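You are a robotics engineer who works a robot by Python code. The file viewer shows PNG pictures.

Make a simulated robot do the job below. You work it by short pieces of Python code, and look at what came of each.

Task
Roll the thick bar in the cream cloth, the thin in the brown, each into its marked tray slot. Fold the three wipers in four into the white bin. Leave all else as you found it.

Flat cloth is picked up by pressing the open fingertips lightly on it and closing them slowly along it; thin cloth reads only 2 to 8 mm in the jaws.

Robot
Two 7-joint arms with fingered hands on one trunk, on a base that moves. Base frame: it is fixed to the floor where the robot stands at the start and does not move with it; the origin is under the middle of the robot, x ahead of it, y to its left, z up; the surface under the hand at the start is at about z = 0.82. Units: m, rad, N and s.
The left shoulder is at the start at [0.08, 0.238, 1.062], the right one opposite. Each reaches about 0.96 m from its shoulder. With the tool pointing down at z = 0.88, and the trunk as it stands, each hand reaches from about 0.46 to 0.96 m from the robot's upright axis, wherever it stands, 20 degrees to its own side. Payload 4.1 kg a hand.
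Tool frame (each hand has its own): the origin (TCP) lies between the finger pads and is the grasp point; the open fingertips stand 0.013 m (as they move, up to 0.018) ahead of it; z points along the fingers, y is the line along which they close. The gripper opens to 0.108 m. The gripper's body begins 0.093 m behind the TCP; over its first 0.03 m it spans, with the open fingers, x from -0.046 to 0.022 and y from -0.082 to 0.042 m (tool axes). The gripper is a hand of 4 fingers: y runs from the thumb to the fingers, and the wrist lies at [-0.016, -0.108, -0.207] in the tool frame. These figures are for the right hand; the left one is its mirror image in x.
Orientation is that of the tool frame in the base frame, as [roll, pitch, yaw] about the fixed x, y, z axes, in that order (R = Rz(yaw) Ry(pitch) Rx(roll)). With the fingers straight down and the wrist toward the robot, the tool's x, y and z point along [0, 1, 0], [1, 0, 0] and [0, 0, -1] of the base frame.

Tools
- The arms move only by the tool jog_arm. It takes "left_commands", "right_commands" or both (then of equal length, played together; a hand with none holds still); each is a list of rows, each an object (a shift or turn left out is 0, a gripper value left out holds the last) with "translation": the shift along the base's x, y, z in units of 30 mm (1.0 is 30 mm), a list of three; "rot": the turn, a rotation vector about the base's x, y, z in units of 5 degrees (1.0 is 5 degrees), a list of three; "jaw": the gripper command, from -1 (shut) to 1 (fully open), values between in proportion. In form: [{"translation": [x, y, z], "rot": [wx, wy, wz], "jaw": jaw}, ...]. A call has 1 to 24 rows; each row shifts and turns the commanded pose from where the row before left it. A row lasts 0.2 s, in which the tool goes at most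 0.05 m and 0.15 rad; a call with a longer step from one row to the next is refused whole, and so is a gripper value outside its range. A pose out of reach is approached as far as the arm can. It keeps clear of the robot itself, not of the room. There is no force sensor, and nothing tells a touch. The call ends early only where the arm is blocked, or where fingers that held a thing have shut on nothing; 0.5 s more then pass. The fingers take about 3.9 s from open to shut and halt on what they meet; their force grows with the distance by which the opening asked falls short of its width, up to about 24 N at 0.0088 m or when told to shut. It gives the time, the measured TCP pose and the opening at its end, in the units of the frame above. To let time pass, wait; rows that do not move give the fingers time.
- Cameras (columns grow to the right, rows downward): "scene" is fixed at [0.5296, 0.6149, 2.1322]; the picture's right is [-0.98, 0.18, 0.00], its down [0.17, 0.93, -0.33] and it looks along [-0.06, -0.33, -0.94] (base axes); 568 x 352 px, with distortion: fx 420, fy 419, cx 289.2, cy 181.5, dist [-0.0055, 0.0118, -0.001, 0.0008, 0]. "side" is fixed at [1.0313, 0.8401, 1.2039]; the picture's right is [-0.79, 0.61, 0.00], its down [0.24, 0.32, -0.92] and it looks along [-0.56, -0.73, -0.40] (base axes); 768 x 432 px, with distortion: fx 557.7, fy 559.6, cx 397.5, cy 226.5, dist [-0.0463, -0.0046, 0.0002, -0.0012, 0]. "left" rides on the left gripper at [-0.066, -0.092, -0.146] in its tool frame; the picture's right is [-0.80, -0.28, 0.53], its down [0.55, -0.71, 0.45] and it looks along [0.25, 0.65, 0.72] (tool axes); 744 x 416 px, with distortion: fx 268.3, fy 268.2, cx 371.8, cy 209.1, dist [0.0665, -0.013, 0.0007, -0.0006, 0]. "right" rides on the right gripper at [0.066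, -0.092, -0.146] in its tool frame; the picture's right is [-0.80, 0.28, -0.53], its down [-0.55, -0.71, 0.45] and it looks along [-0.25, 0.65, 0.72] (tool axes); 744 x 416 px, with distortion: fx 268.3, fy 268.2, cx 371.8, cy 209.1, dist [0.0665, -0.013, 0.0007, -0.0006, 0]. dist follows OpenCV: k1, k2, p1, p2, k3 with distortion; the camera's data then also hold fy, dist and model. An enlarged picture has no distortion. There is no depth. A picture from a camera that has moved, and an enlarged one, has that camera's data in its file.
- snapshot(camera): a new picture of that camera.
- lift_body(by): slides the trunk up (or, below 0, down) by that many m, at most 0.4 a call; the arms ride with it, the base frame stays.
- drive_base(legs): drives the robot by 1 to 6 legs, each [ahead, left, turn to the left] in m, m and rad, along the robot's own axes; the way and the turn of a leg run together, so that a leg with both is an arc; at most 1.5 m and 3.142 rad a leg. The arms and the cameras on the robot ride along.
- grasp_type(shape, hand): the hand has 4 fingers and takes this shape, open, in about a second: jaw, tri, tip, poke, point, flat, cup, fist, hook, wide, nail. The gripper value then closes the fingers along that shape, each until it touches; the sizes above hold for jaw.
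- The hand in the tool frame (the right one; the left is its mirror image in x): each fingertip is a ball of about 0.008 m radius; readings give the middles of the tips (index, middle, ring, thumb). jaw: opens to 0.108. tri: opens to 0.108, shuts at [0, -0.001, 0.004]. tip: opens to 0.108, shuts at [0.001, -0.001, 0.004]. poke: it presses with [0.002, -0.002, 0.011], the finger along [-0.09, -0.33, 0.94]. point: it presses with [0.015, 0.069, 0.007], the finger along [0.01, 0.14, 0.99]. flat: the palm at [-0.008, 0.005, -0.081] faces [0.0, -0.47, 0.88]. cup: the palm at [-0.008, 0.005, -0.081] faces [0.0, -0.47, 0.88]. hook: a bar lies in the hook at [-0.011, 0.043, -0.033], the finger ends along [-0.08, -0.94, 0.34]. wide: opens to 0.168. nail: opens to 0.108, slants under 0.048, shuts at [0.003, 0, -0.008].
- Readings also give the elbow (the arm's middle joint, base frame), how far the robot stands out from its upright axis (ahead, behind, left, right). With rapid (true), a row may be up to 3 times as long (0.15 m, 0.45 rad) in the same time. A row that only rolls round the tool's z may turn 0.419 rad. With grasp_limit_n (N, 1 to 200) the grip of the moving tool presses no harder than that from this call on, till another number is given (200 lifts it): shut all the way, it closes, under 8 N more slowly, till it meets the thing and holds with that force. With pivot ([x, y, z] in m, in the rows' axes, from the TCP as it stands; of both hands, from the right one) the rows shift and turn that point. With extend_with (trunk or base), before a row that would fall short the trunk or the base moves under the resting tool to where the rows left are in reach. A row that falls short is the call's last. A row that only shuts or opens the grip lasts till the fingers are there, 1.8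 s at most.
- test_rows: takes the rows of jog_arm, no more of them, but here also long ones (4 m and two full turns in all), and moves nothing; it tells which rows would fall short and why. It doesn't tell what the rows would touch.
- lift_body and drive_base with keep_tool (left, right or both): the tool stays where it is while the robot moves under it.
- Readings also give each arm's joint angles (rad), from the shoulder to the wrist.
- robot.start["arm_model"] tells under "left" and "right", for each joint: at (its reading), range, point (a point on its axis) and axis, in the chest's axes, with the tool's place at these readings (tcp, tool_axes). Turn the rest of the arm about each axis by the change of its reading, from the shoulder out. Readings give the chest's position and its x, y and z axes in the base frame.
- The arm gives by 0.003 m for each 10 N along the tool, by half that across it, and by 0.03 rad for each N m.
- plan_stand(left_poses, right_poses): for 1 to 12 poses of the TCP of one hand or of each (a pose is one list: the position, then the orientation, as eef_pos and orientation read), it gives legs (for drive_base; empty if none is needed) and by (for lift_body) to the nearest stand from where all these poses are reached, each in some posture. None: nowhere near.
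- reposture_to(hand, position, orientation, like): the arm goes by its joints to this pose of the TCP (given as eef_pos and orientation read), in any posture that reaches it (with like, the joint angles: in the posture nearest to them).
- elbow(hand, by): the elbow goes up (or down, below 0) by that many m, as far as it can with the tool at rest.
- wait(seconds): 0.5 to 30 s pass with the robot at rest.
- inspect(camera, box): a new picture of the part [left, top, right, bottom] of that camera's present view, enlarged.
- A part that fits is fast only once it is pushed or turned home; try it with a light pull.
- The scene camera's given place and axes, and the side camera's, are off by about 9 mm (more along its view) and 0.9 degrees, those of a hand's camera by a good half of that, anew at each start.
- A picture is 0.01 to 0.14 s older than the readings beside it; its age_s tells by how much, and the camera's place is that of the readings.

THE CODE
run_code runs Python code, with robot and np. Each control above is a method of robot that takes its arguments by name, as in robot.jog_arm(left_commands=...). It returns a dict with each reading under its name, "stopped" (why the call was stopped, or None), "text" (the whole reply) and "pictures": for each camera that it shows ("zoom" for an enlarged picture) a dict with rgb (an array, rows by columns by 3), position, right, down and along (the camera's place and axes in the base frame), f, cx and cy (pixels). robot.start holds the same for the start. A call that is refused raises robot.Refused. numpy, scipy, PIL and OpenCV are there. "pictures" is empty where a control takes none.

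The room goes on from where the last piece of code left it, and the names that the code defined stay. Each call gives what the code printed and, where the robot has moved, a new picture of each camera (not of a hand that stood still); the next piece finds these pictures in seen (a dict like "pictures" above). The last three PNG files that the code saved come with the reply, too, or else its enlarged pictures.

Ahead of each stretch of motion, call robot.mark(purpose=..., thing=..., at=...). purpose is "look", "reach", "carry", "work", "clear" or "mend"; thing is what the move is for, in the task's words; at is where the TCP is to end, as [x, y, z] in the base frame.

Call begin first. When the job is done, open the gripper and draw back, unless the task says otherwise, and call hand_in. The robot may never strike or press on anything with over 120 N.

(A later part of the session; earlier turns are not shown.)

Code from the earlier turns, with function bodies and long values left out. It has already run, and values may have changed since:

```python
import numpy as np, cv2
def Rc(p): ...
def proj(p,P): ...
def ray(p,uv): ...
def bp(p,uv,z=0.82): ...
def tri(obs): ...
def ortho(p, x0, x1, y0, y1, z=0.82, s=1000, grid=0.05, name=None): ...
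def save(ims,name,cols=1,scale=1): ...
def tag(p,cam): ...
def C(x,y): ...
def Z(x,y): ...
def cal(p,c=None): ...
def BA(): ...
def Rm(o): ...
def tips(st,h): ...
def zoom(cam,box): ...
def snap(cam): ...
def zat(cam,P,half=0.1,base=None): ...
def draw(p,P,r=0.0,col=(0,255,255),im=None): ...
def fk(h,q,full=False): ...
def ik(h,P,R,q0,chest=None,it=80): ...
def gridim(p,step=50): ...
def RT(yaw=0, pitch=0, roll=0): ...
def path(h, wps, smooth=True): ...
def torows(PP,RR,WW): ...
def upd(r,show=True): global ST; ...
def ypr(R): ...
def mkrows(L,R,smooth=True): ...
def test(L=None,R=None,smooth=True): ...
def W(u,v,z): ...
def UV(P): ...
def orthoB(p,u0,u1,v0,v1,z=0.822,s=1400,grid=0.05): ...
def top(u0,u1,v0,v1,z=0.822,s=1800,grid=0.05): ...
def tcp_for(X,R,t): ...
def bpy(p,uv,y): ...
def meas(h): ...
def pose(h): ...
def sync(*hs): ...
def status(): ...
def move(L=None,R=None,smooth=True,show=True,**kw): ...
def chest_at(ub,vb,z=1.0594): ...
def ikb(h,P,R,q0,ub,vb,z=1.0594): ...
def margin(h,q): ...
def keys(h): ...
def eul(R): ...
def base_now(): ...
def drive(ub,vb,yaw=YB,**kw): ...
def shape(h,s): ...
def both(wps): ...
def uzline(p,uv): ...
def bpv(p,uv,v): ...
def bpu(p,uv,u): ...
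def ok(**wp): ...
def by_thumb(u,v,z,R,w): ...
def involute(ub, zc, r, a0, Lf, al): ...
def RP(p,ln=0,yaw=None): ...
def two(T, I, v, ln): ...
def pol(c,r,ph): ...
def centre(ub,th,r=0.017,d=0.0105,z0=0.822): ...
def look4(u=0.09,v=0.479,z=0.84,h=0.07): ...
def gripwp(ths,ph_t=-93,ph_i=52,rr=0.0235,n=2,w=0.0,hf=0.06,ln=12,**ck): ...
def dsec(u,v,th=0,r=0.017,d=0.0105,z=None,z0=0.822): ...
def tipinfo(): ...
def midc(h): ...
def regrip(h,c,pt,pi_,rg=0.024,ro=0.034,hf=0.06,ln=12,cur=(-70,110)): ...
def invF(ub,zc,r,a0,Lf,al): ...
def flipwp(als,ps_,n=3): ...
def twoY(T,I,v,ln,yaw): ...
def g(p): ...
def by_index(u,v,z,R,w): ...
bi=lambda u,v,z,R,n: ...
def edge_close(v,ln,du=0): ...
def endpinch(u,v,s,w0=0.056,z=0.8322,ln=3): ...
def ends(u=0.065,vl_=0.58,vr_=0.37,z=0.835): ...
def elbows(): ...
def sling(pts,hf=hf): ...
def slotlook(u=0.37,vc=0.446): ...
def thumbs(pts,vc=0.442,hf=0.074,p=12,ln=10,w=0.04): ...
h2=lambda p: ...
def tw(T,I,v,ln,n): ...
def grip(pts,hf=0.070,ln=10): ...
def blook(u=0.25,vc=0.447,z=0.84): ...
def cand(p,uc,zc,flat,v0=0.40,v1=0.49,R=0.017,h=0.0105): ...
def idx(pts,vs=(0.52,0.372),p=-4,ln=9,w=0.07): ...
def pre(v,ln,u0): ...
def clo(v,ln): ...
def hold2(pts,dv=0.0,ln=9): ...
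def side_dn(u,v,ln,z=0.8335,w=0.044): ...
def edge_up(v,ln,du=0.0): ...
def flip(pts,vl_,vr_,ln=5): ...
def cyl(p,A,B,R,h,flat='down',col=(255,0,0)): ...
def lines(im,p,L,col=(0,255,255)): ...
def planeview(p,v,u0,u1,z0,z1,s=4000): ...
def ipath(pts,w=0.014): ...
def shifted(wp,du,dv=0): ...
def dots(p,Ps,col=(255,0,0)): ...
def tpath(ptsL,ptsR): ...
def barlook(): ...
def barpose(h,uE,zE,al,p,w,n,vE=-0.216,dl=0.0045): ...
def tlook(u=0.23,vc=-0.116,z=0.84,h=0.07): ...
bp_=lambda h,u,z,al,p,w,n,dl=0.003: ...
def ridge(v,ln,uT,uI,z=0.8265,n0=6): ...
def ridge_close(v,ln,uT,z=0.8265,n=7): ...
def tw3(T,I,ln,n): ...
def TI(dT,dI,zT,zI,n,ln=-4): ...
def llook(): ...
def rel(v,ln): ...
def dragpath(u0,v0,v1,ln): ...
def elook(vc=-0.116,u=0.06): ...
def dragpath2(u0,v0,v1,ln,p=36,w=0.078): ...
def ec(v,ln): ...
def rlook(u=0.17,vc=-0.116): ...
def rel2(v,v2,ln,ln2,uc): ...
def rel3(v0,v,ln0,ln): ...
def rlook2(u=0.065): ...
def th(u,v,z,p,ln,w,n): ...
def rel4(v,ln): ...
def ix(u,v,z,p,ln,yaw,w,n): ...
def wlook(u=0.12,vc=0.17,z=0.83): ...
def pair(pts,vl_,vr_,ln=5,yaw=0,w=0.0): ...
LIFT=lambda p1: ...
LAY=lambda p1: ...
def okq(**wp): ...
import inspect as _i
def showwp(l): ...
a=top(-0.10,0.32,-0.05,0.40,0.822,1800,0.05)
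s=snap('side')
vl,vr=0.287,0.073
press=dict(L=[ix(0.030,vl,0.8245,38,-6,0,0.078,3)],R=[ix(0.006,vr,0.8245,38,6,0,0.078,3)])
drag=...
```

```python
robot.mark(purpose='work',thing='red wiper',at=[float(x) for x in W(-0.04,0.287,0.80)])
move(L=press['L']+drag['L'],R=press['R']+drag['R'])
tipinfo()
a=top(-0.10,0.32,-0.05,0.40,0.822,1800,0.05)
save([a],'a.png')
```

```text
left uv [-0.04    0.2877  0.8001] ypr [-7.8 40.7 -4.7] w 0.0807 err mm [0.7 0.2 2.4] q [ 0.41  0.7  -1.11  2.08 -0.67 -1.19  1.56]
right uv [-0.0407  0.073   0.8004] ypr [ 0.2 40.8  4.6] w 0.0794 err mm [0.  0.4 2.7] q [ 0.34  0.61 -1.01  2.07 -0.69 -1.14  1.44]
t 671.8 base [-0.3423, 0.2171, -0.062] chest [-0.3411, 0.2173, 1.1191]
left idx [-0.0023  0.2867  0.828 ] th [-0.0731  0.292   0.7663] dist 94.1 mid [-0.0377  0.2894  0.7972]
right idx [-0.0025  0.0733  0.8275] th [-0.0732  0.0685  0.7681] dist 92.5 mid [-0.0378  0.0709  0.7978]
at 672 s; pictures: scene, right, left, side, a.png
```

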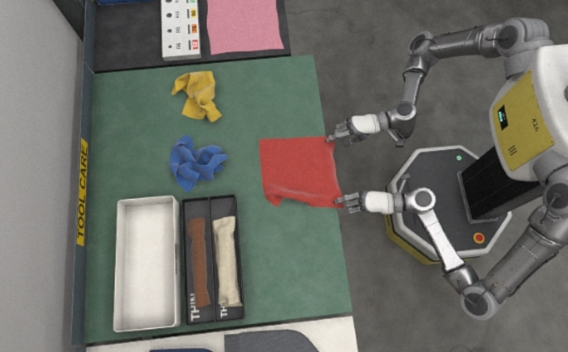

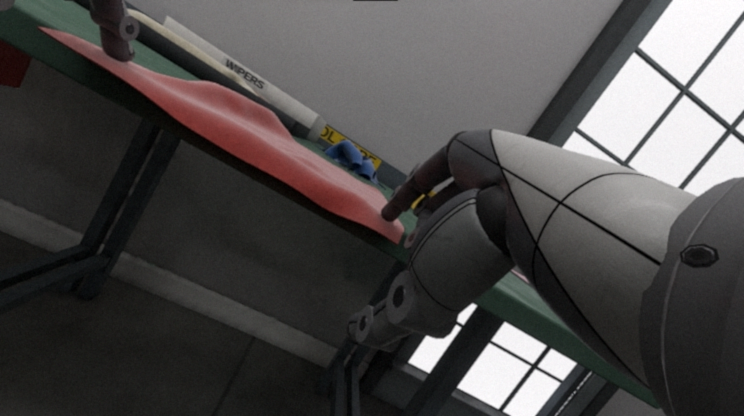

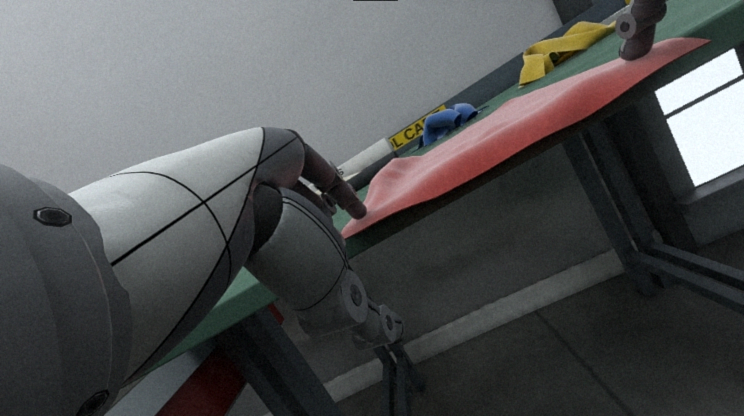

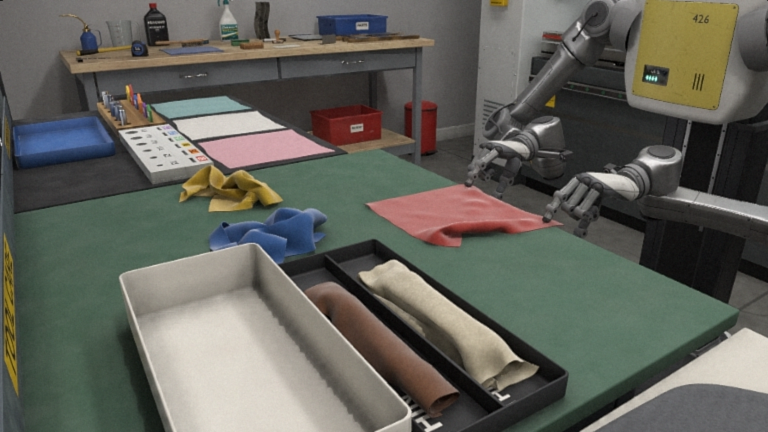

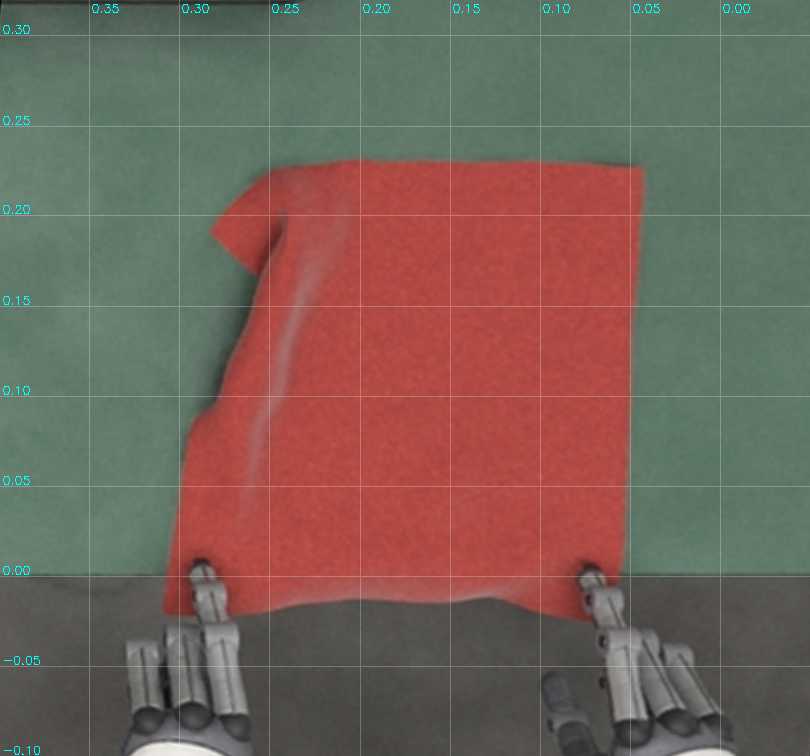

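```python
wp=dict(L=ec(vl,-6),R=ec(vr,6))
if okq(**wp):
    robot.mark(purpose='reach',thing='red wiper',at=[float(x) for x in W(-0.01,0.287,0.829)])
    move(**wp)
tipinfo()
a=top(-0.10,0.32,-0.05,0.40,0.822,1800,0.05)
save([a],'a.png')
```

```text
left uv [-0.0099  0.287   0.8292] ypr [-8.9 55.3 -3.3] w 0.0 err mm [ 0.1 -0.   0.2] q [ 0.41  0.68 -1.07  1.94 -0.98 -1.08  1.73]
right uv [-0.0098  0.0734  0.8288] ypr [ 1.  55.3  3.3] w 0.0 err mm [ 0.2  0.4 -0.2] q [ 0.34  0.6  -0.96  1.92 -1.01 -1.    1.64]
t 676.1 base [-0.3423, 0.2171, -0.062] chest [-0.3401, 0.2173, 1.118]
left idx [-0.0018  0.2856  0.8315] th [-0.0125  0.2856  0.8183] dist 17.0 mid [-0.0072  0.2856  0.8249]
right idx [-0.0036  0.0752  0.8316] th [-0.0112  0.0752  0.8195] dist 14.3 mid [-0.0074  0.0752  0.8256]
at 677 s; pictures: scene, right, left, side, a.png
```

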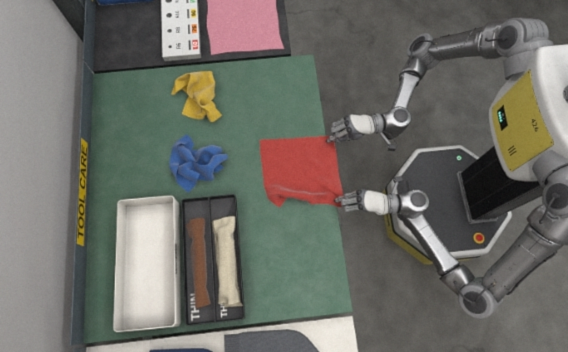

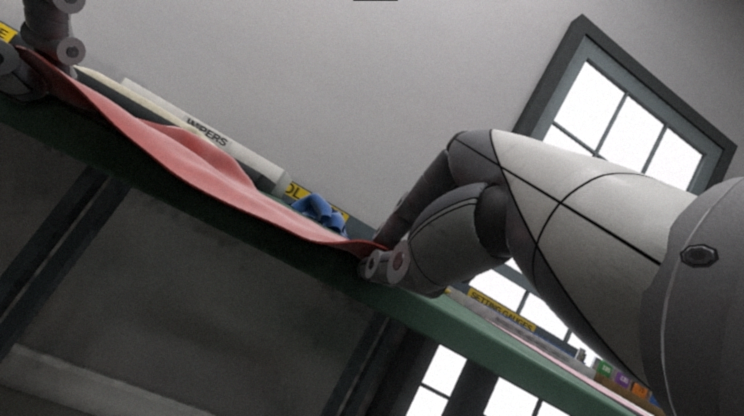

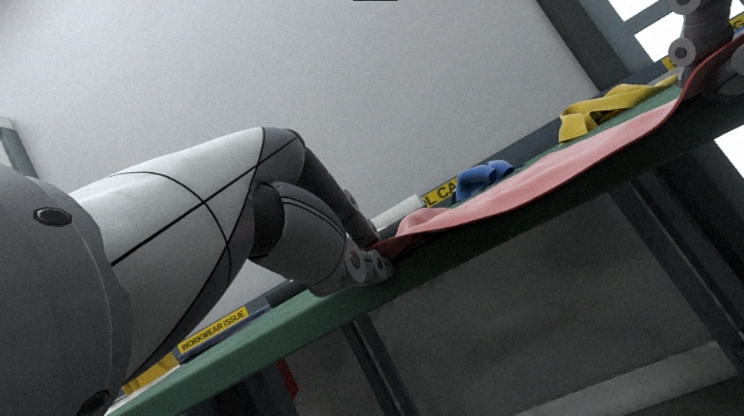

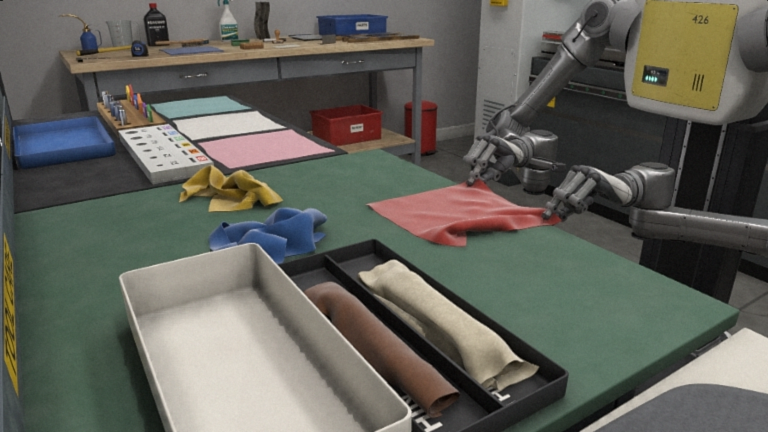

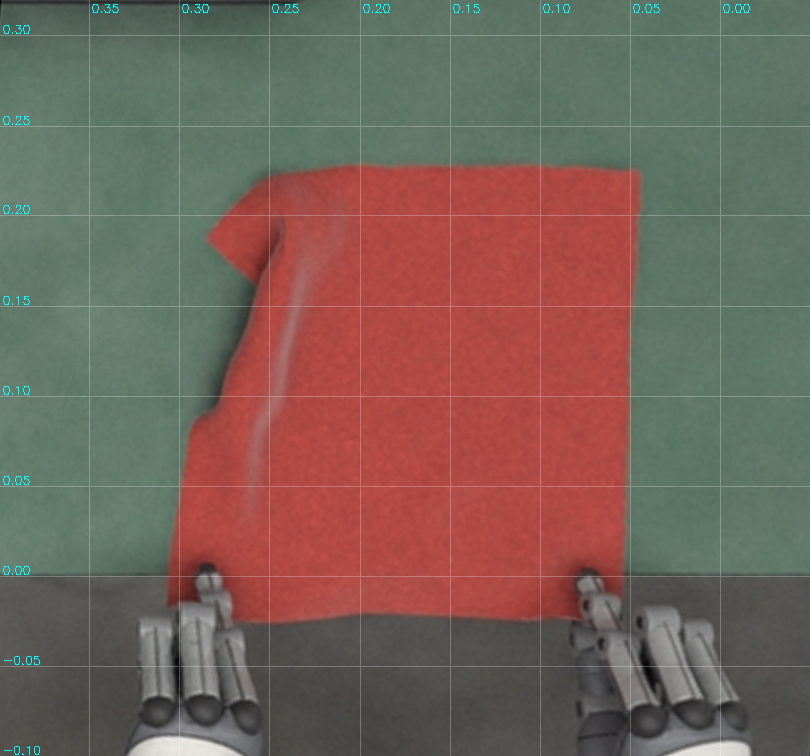

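```python
p1=22
lift=[(-0.008,0.835,55,1),(-0.005,0.88,48,3),(-0.015,0.97,32,4),(-0.035,1.04,25,3),(-0.045,1.07,p1,2)]
dip=[(-0.04,1.028,p1,3)]
lay=[(0.0,1.028,20,2),(0.07,1.008,17,3),(0.114,0.958,15,3),(0.135,0.925,15,2),(0.105,0.912,20,2),(0.055,0.89,35,3),(0.012,0.858,48,3),(-0.008,0.84,55,2)]
print(ok(**pair(lift+dip,vl,vr)))
wp=pair(lift,vl,vr)
if okq(**wp):
    robot.mark(purpose='work',thing='red wiper',at=[float(x) for x in W(-0.045,0.287,1.07)])
    move(**wp)
tipinfo(); elbows()
```

```text
every row is in reach
left fingertips at the last pose, as now bent (base frame): [[0.254, 0.286, 1.025], [0.226, 0.305, 1.081], [0.222, 0.324, 1.086], [0.241, 0.288, 1.021]]
right fingertips at the last pose, as now bent (base frame): [[0.24, 0.078, 1.026], [0.207, 0.062, 1.085], [0.202, 0.045, 1.09], [0.228, 0.077, 1.021]]
True
left uv [-0.0447  0.2867  1.0697] ypr [-5.8 22.3 -4.5] w 0.0 err mm [ 0.2 -0.4 -0.3] q [ 1.    0.66 -0.65  2.45  0.44 -1.98  1.25]
right uv [-0.0449  0.0731  1.0697] ypr [-1.9 22.1  4.7] w 0.0 err mm [ 0.1  0.1 -0.3] q [ 1.    0.6  -0.63  2.44  0.4  -2.02  1.2 ]
t 681.4 base [-0.3423, 0.2171, -0.062] chest [-0.3388, 0.2172, 1.1172]
left idx [-0.0403  0.2842  1.0673] th [-0.0517  0.2852  1.0614] dist 12.9 mid [-0.046   0.2847  1.0643]
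right idx [-0.0401  0.0754  1.0682] th [-0.0511  0.0748  1.0627] dist 12.3 mid [-0.0456  0.0751  1.0654]
left elbow [-0.2169  0.5758  0.995 ]
right elbow [-0.2129 -0.2037  0.982 ]
at 682 s; pictures: scene, right, left, side
```

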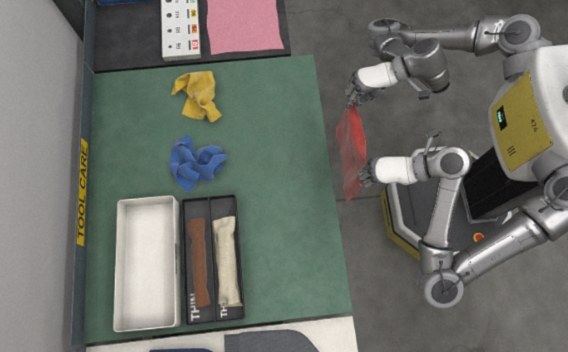

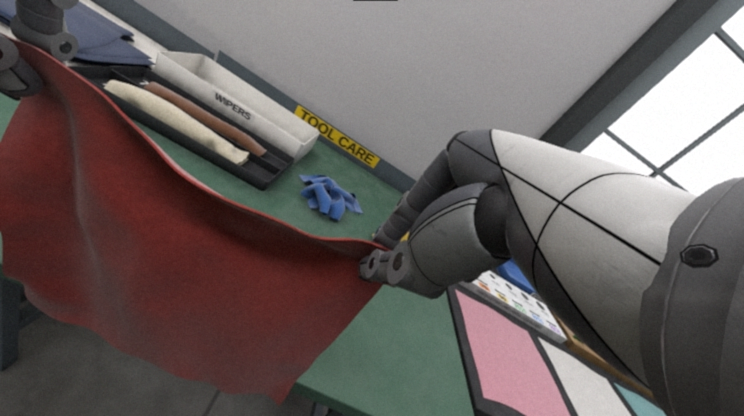

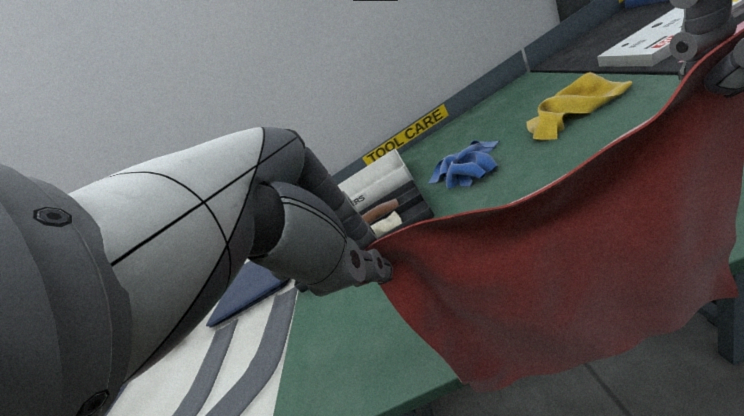

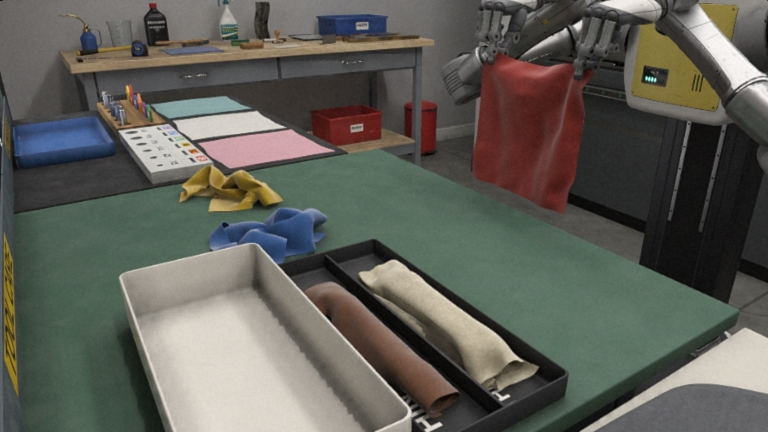

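```python
z1=zoom('side',[440,30,620,230]); 
z2=zoom('scene',[310,80,410,220])
save([z1,z2],'a.png',2)
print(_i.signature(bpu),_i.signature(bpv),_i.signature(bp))
for uv in [(474,178),(565,213)]:
    for u in (-0.06,-0.04,-0.02):
        print(uv,u,np.round(UV(bpu(cal(seen['side']),uv,u)),3))
```

```text
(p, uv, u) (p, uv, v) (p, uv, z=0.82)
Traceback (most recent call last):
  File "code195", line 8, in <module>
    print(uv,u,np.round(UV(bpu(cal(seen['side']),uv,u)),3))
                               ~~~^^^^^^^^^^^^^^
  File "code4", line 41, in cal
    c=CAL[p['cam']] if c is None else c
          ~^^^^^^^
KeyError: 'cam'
at 683 s; pictures: a.png
```

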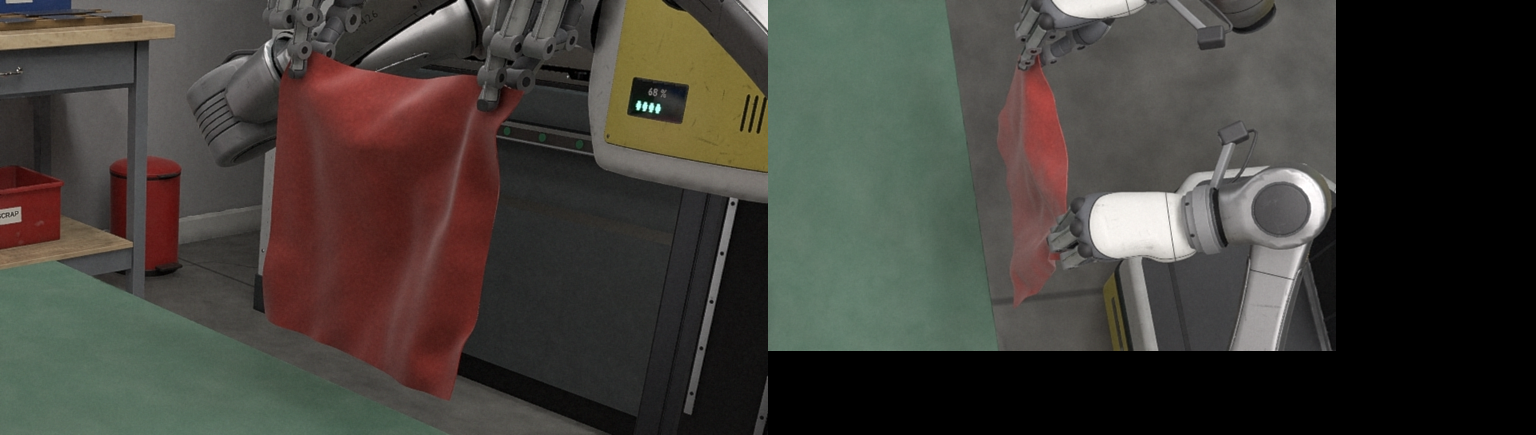

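```python
print(z1['rgb'].shape,z2['rgb'].shape)
P=tri([(cal(z1),(451,399)),(cal(z2),(1015-768,305))]); print(P if not isinstance(P,tuple) else P)
try: print(UV(P))
except Exception as e: print(UV(P[0]))
for uv in [(268,321),(451,399)]:
    for u in (-0.06,-0.04,-0.02):
        r=bpu(cal(z1),uv,u); print(uv,u,np.round(r,3),np.round(UV(r),3))
```

```text
(435, 768, 3) (351, 568, 3)
(array([0.26173516, 0.29643434, 0.83481462]), [0.001281931287570796, 0.001281931287570826])
[-0.028   0.2952  0.8348]
(268, 321) -0.06 [-0.06   0.036  0.822] [-0.332  0.014  0.822]
(268, 321) -0.04 [-0.04   0.058  0.832] [-0.313  0.037  0.832]
(268, 321) -0.02 [-0.02   0.08   0.842] [-0.295  0.061  0.842]
(451, 399) -0.06 [-0.06   0.271  0.819] [-0.347  0.248  0.819]
(451, 399) -0.04 [-0.04   0.287  0.829] [-0.328  0.266  0.829]
(451, 399) -0.02 [-0.02   0.303  0.839] [-0.31   0.283  0.839]
at 683 s; pictures: none, as the robot has not moved
```

```python
lay1=[(-0.035,1.030,22,3),(0.0,1.029,20,2),(0.07,1.008,17,3),(0.114,0.958,15,3),(0.135,0.925,15,3)]
wp=pair(lay1,vl,vr)
if okq(**wp):
    robot.mark(purpose='work',thing='red wiper',at=[float(x) for x in W(0.135,0.287,0.925)])
    move(**wp)
a=top(-0.10,0.32,-0.05,0.40,0.822,1800,0.05)
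z1=zat('side',W(0.05,0.18,0.86),110)
save([a,z1],'a.png',2)
```

```text
left uv [0.1339 0.2864 0.9252] ypr [-5.1 15.  -5. ] w 0.0 err mm [-1.2 -0.5  0.2] q [ 0.93  0.59 -0.76  1.79  0.37 -1.39  1.07]
right uv [0.1339 0.0729 0.9247] ypr [-2.5 14.9  4.6] w 0.0 err mm [-1.1 -0.  -0.3] q [ 0.91  0.54 -0.72  1.78  0.33 -1.42  1.03]
t 686.7 base [-0.3423, 0.2171, -0.062] chest [-0.3381, 0.2172, 1.1187]
at 687 s; pictures: scene, right, left, side, a.png
```

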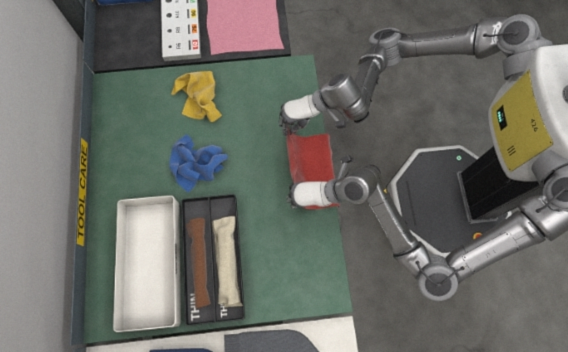

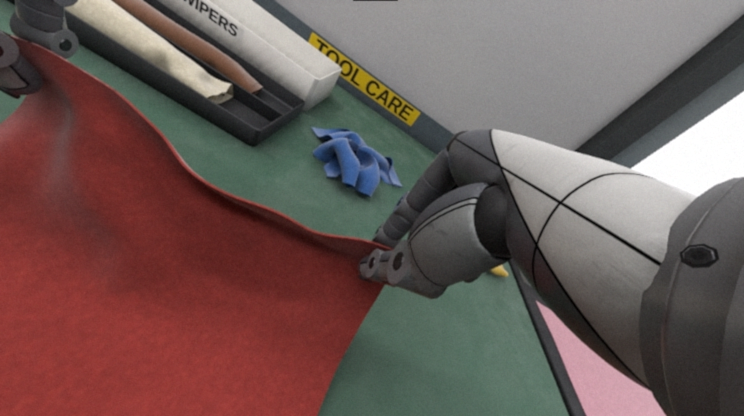

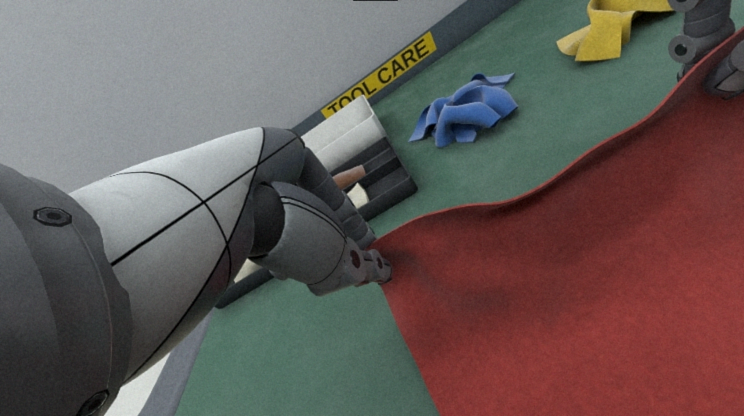

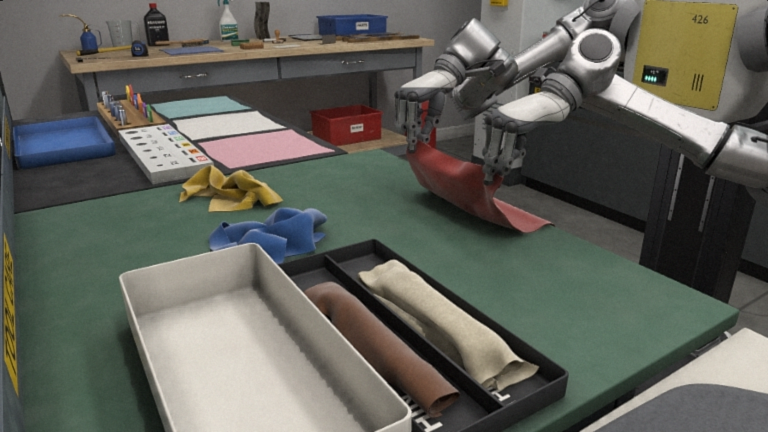

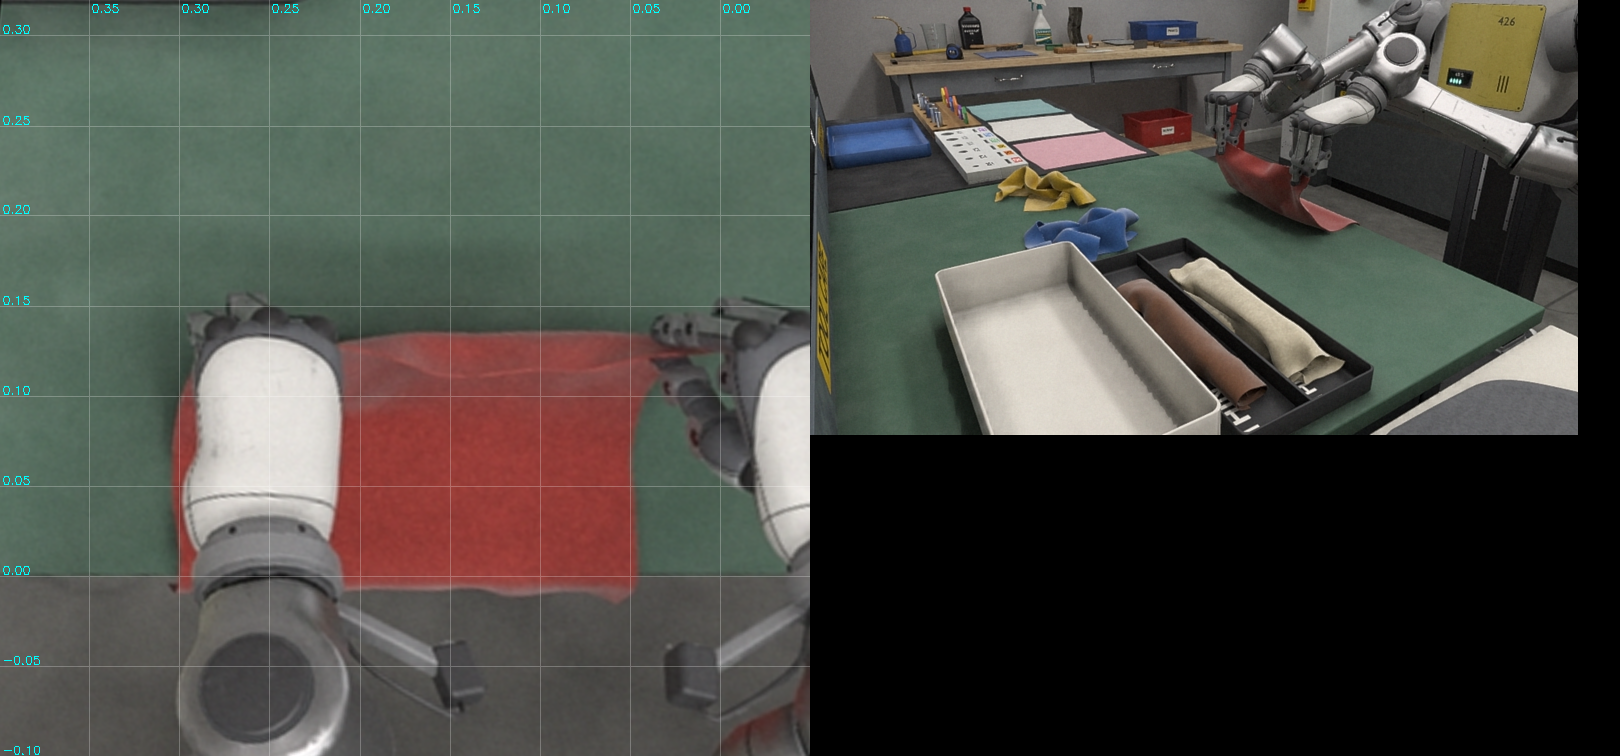

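```python
z1=zat('side',W(0.03,0.28,0.83),0.10)
z2=zat('scene',W(0.0,0.06,0.82),0.08)
z3=zat('scene',W(0.0,0.29,0.82),0.08)
save([z1,z2,z3],'a.png',2)
```

```text
at 687 s; pictures: a.png
```

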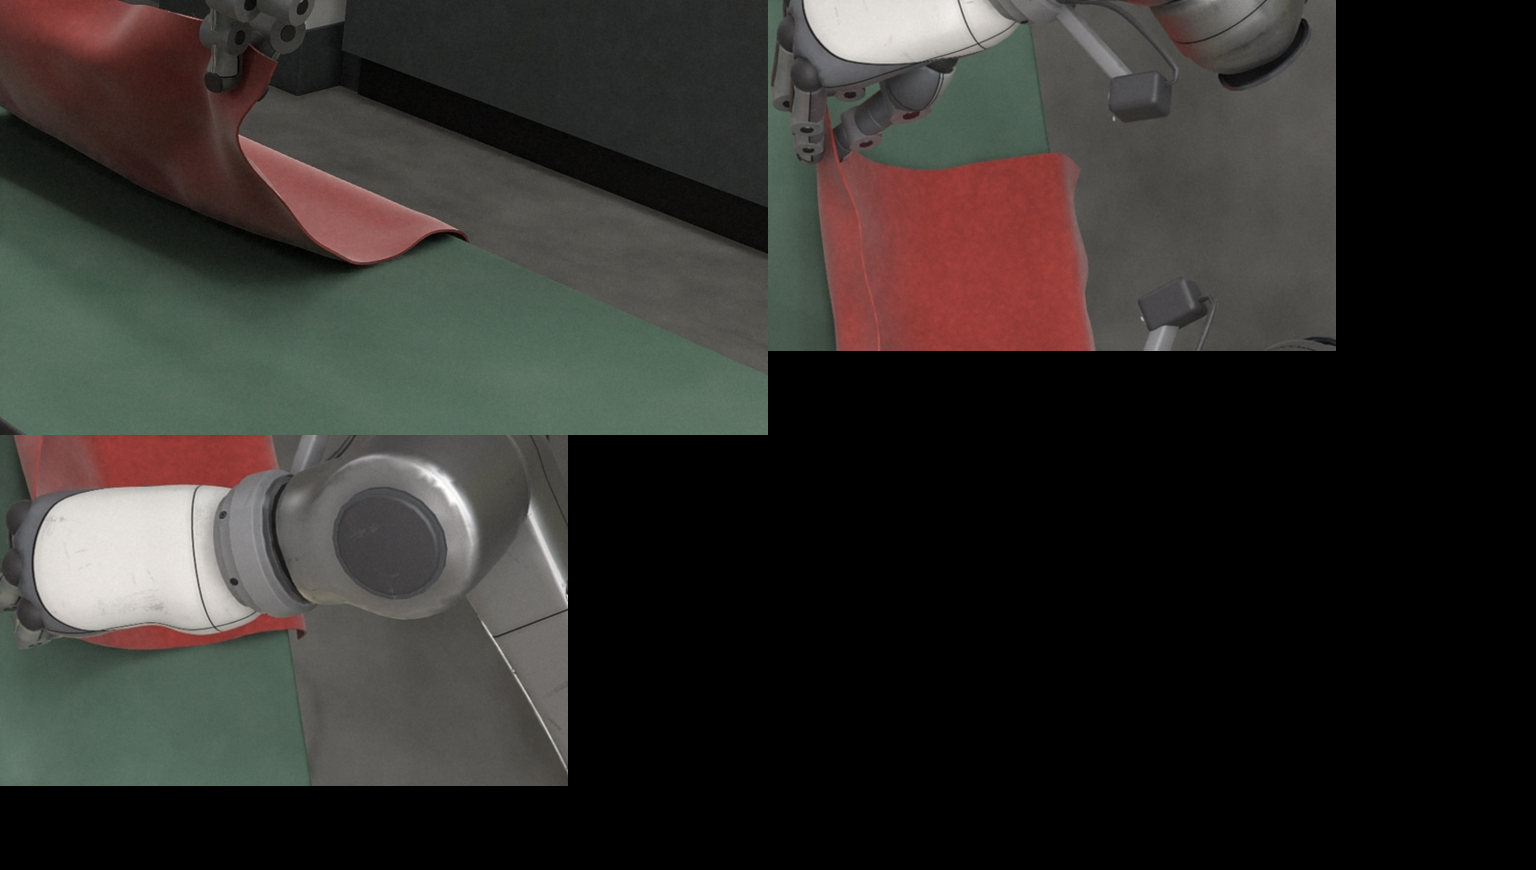

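```python
pv=planeview(z1,0.303,-0.05,0.18,0.78,0.96,4000)
pl=snap('left'); pr=snap('right')
save([pv],'a.png')
```

```text
at 687 s; pictures: a.png
```

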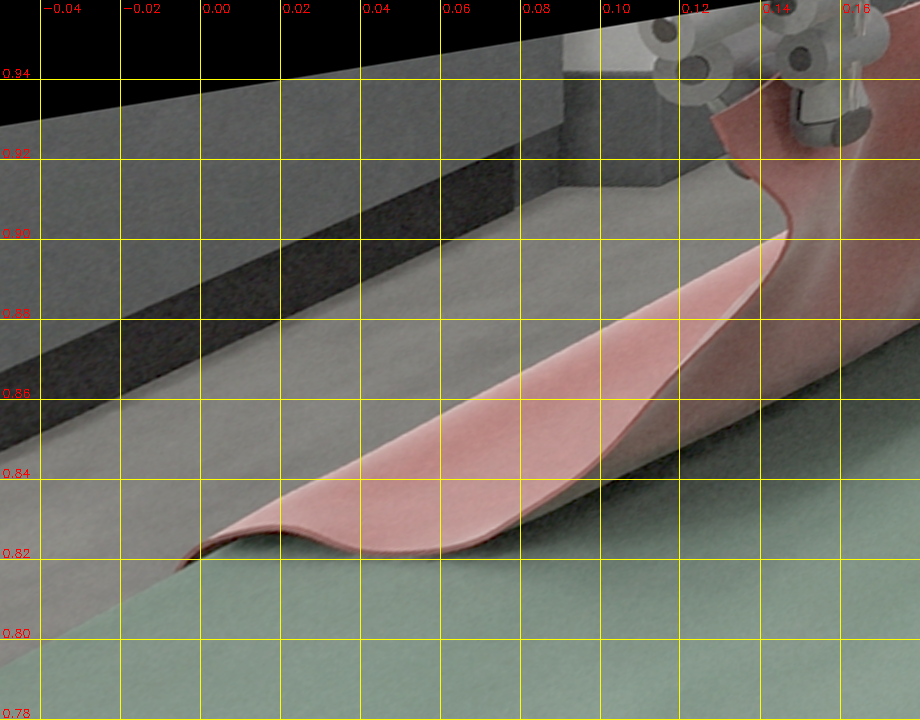

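```python
wp=pair([(0.156,0.925,15,3)],vl-0.001,vr-0.001)
if okq(**wp): move(**wp)
a=top(-0.10,0.32,-0.05,0.40,0.822,1800,0.05)
z1=zat('side',W(0.05,0.28,0.85),0.12)
pv=planeview(z1,0.303,-0.05,0.18,0.78,0.96,4000)
save([a,pv],'a.png',2)
```

```text
left uv [0.156  0.286  0.9245] ypr [-5.1 14.9 -5. ] w 0.0 err mm [ 0.  -0.  -0.5] q [ 0.96  0.57 -0.76  1.71  0.38 -1.35  1.04]
right uv [0.1556 0.0718 0.9245] ypr [-2.5 14.9  4.6] w 0.0 err mm [-0.5 -0.2 -0.5] q [ 0.95  0.54 -0.74  1.7   0.36 -1.37  1.01]
t 687.8 base [-0.3423, 0.2171, -0.062] chest [-0.3377, 0.2171, 1.1177]
at 688 s; pictures: scene, right, left, side, a.png
```

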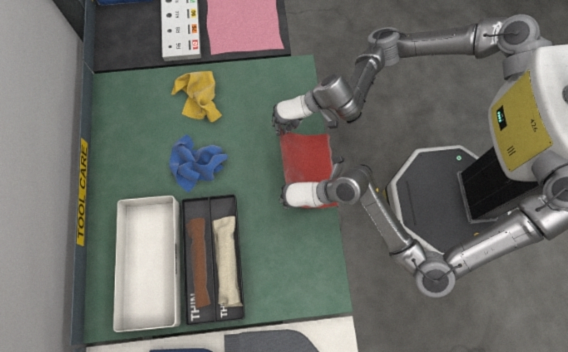

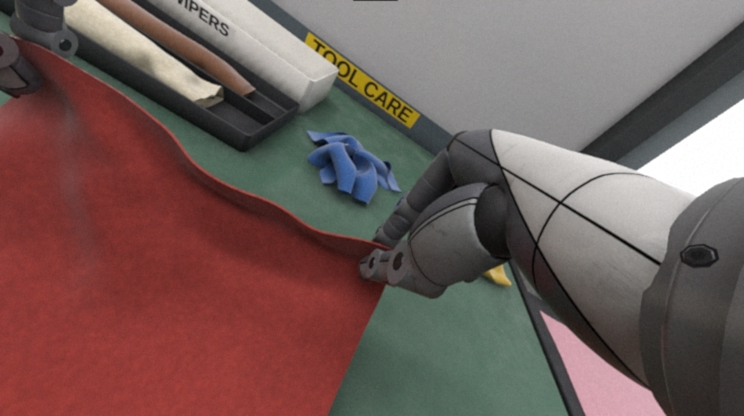

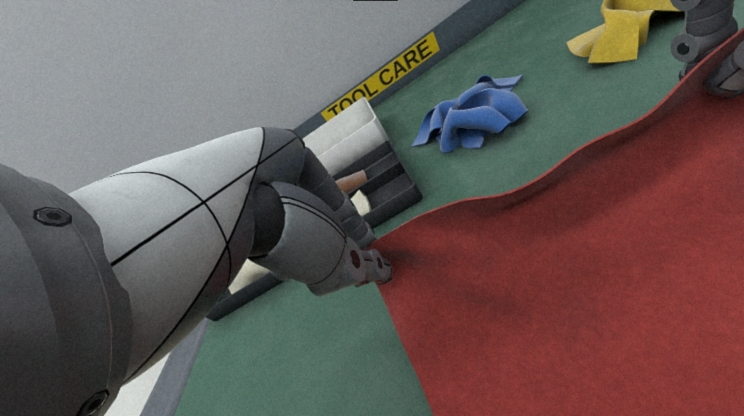

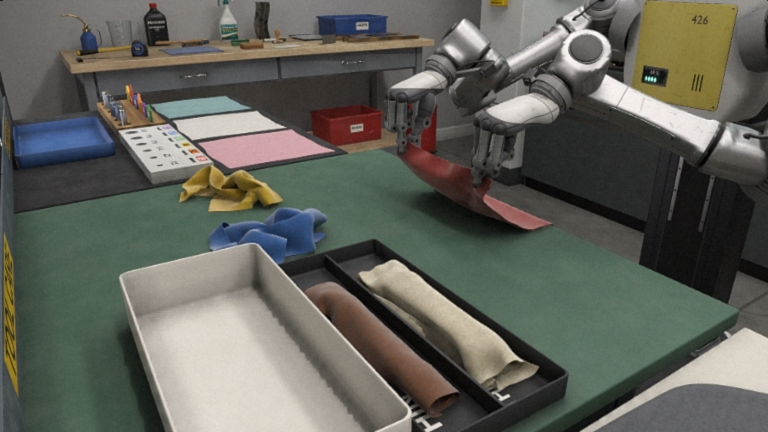

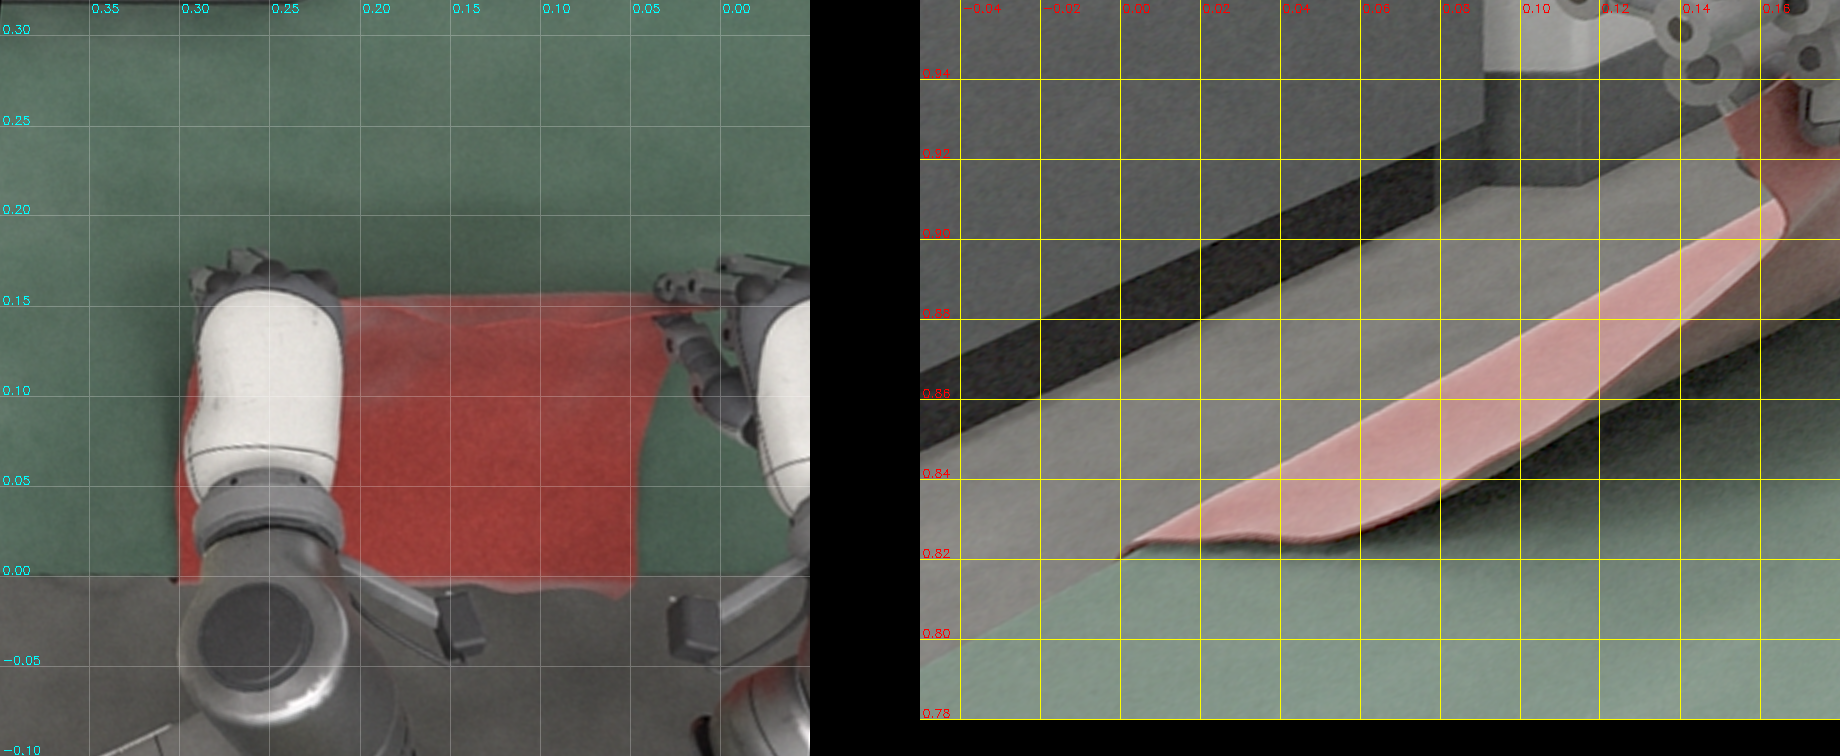

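```python
wp=pair([(0.165,0.945,15,3)],vl-0.003,vr-0.003)
if okq(**wp): move(**wp)
def foldlook(v=0.303,u0=-0.05,u1=0.20):
    a=top(-0.10,0.32,-0.05,0.40,0.822,1800,0.05)
    z1=zat('side',W(0.07,v-0.02,0.86),0.14)
    pv=planeview(z1,v,u0,u1,0.78,0.97,3800)
    save([a,pv],'a.png',2)
foldlook()
```

```text
left uv [0.1647 0.2838 0.9449] ypr [-5.1 15.  -5. ] w 0.0 err mm [-0.3 -0.1 -0.1] q [ 1.    0.56 -0.75  1.68  0.41 -1.36  1.03]
right uv [0.1645 0.0696 0.9453] ypr [-2.5 14.9  4.6] w 0.0 err mm [-0.5 -0.3  0.3] q [ 0.98  0.54 -0.72  1.68  0.39 -1.38  0.99]
t 689.5 base [-0.3423, 0.2171, -0.062] chest [-0.3378, 0.2171, 1.1178]
at 690 s; pictures: scene, right, left, side, a.png
```

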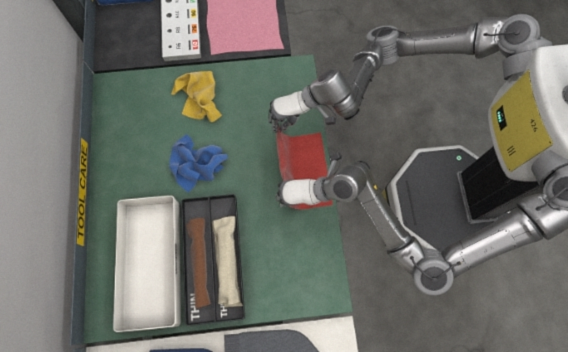

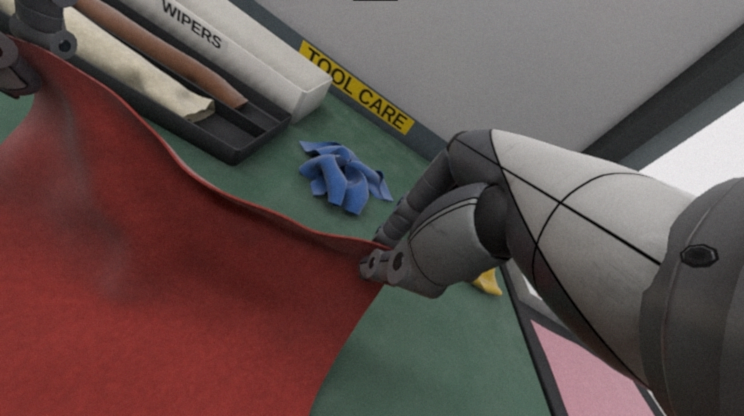

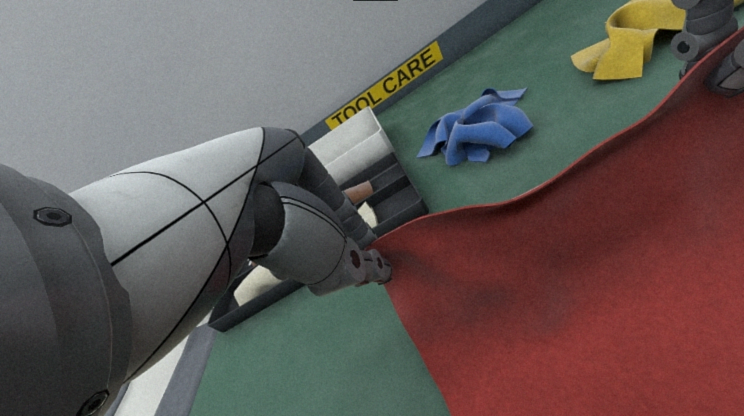

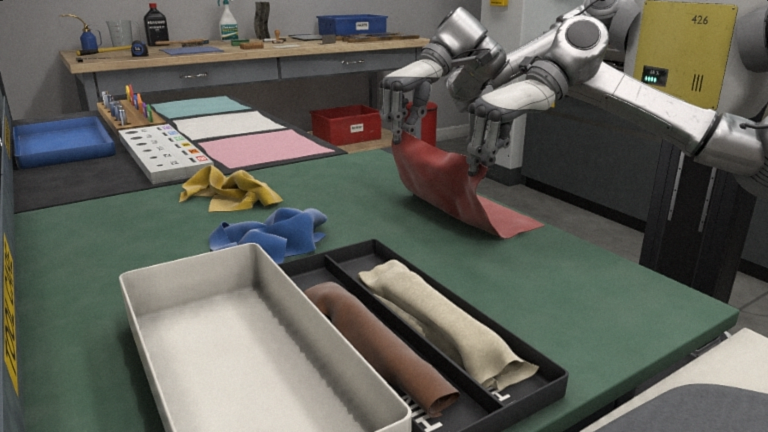

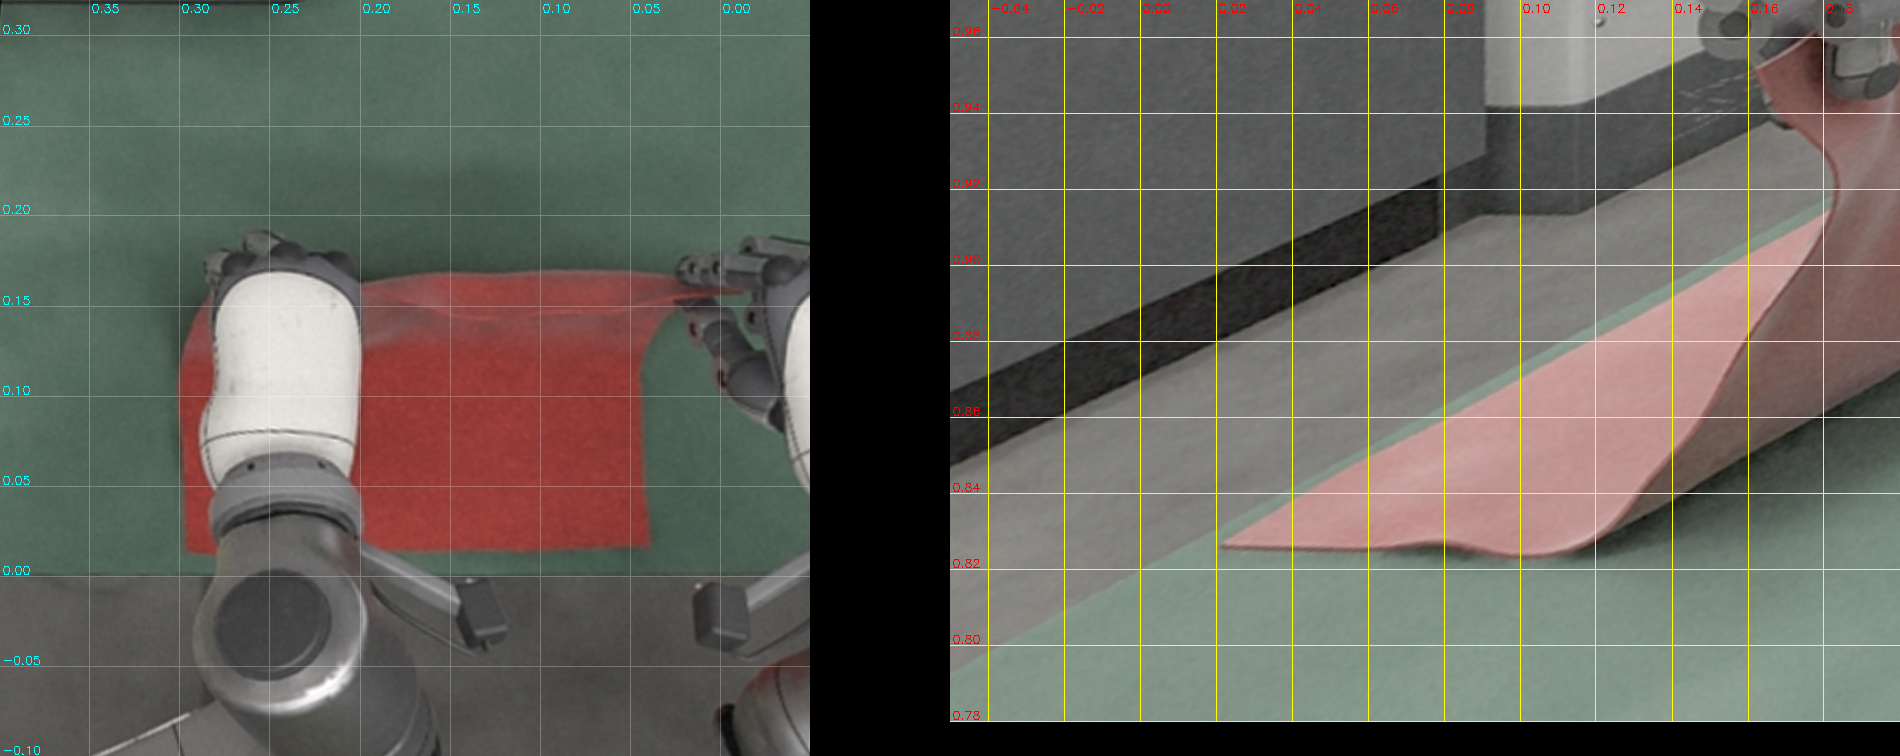

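```python
vl2,vr2=0.2745,0.0595
pts=[(0.128,0.932,18,2),(0.085,0.915,26,3),(0.052,0.885,34,3),(0.034,0.858,40,2),(0.029,0.844,40,2)]
Lw=[];Rw=[]
for i,(u,z,p,n) in enumerate(pts):
    f=min(1,(i+1)/3)
    Lw.append((W(u,vl-0.003+(vl2-vl+0.003)*f,z),RP(p,-5),0.0,n)); Rw.append((W(u+0.002,vr-0.003+(vr2-vr+0.003)*f,z),RP(p,5),0.0,n))
wp=dict(L=Lw,R=Rw)
if okq(**wp):
    robot.mark(purpose='work',thing='red wiper',at=[float(x) for x in W(0.029,vl2,0.844)])
    move(**wp)
tipinfo()
foldlook(0.296)
```

```text
left uv [0.0284 0.2739 0.8445] ypr [-6.8 39.9 -4. ] w 0.0 err mm [-0.7 -0.5  0.5] q [ 0.5   0.58 -0.94  2.   -0.49 -1.17  1.36]
right uv [0.0303 0.0593 0.8442] ypr [-0.8 40.   3.9] w 0.0 err mm [-0.7 -0.2  0.2] q [ 0.45  0.58 -0.87  2.01 -0.48 -1.12  1.3 ]
t 693.4 base [-0.3423, 0.2171, -0.062] chest [-0.3395, 0.2171, 1.1182]
left idx [0.0333 0.2715 0.8436] th [0.0238 0.272  0.8341] dist 13.4 mid [0.0286 0.2718 0.8388]
right idx [0.0357 0.0612 0.8438] th [0.0265 0.0611 0.8356] dist 12.3 mid [0.0311 0.0612 0.8397]
at 693 s; pictures: scene, right, left, side, a.png
```

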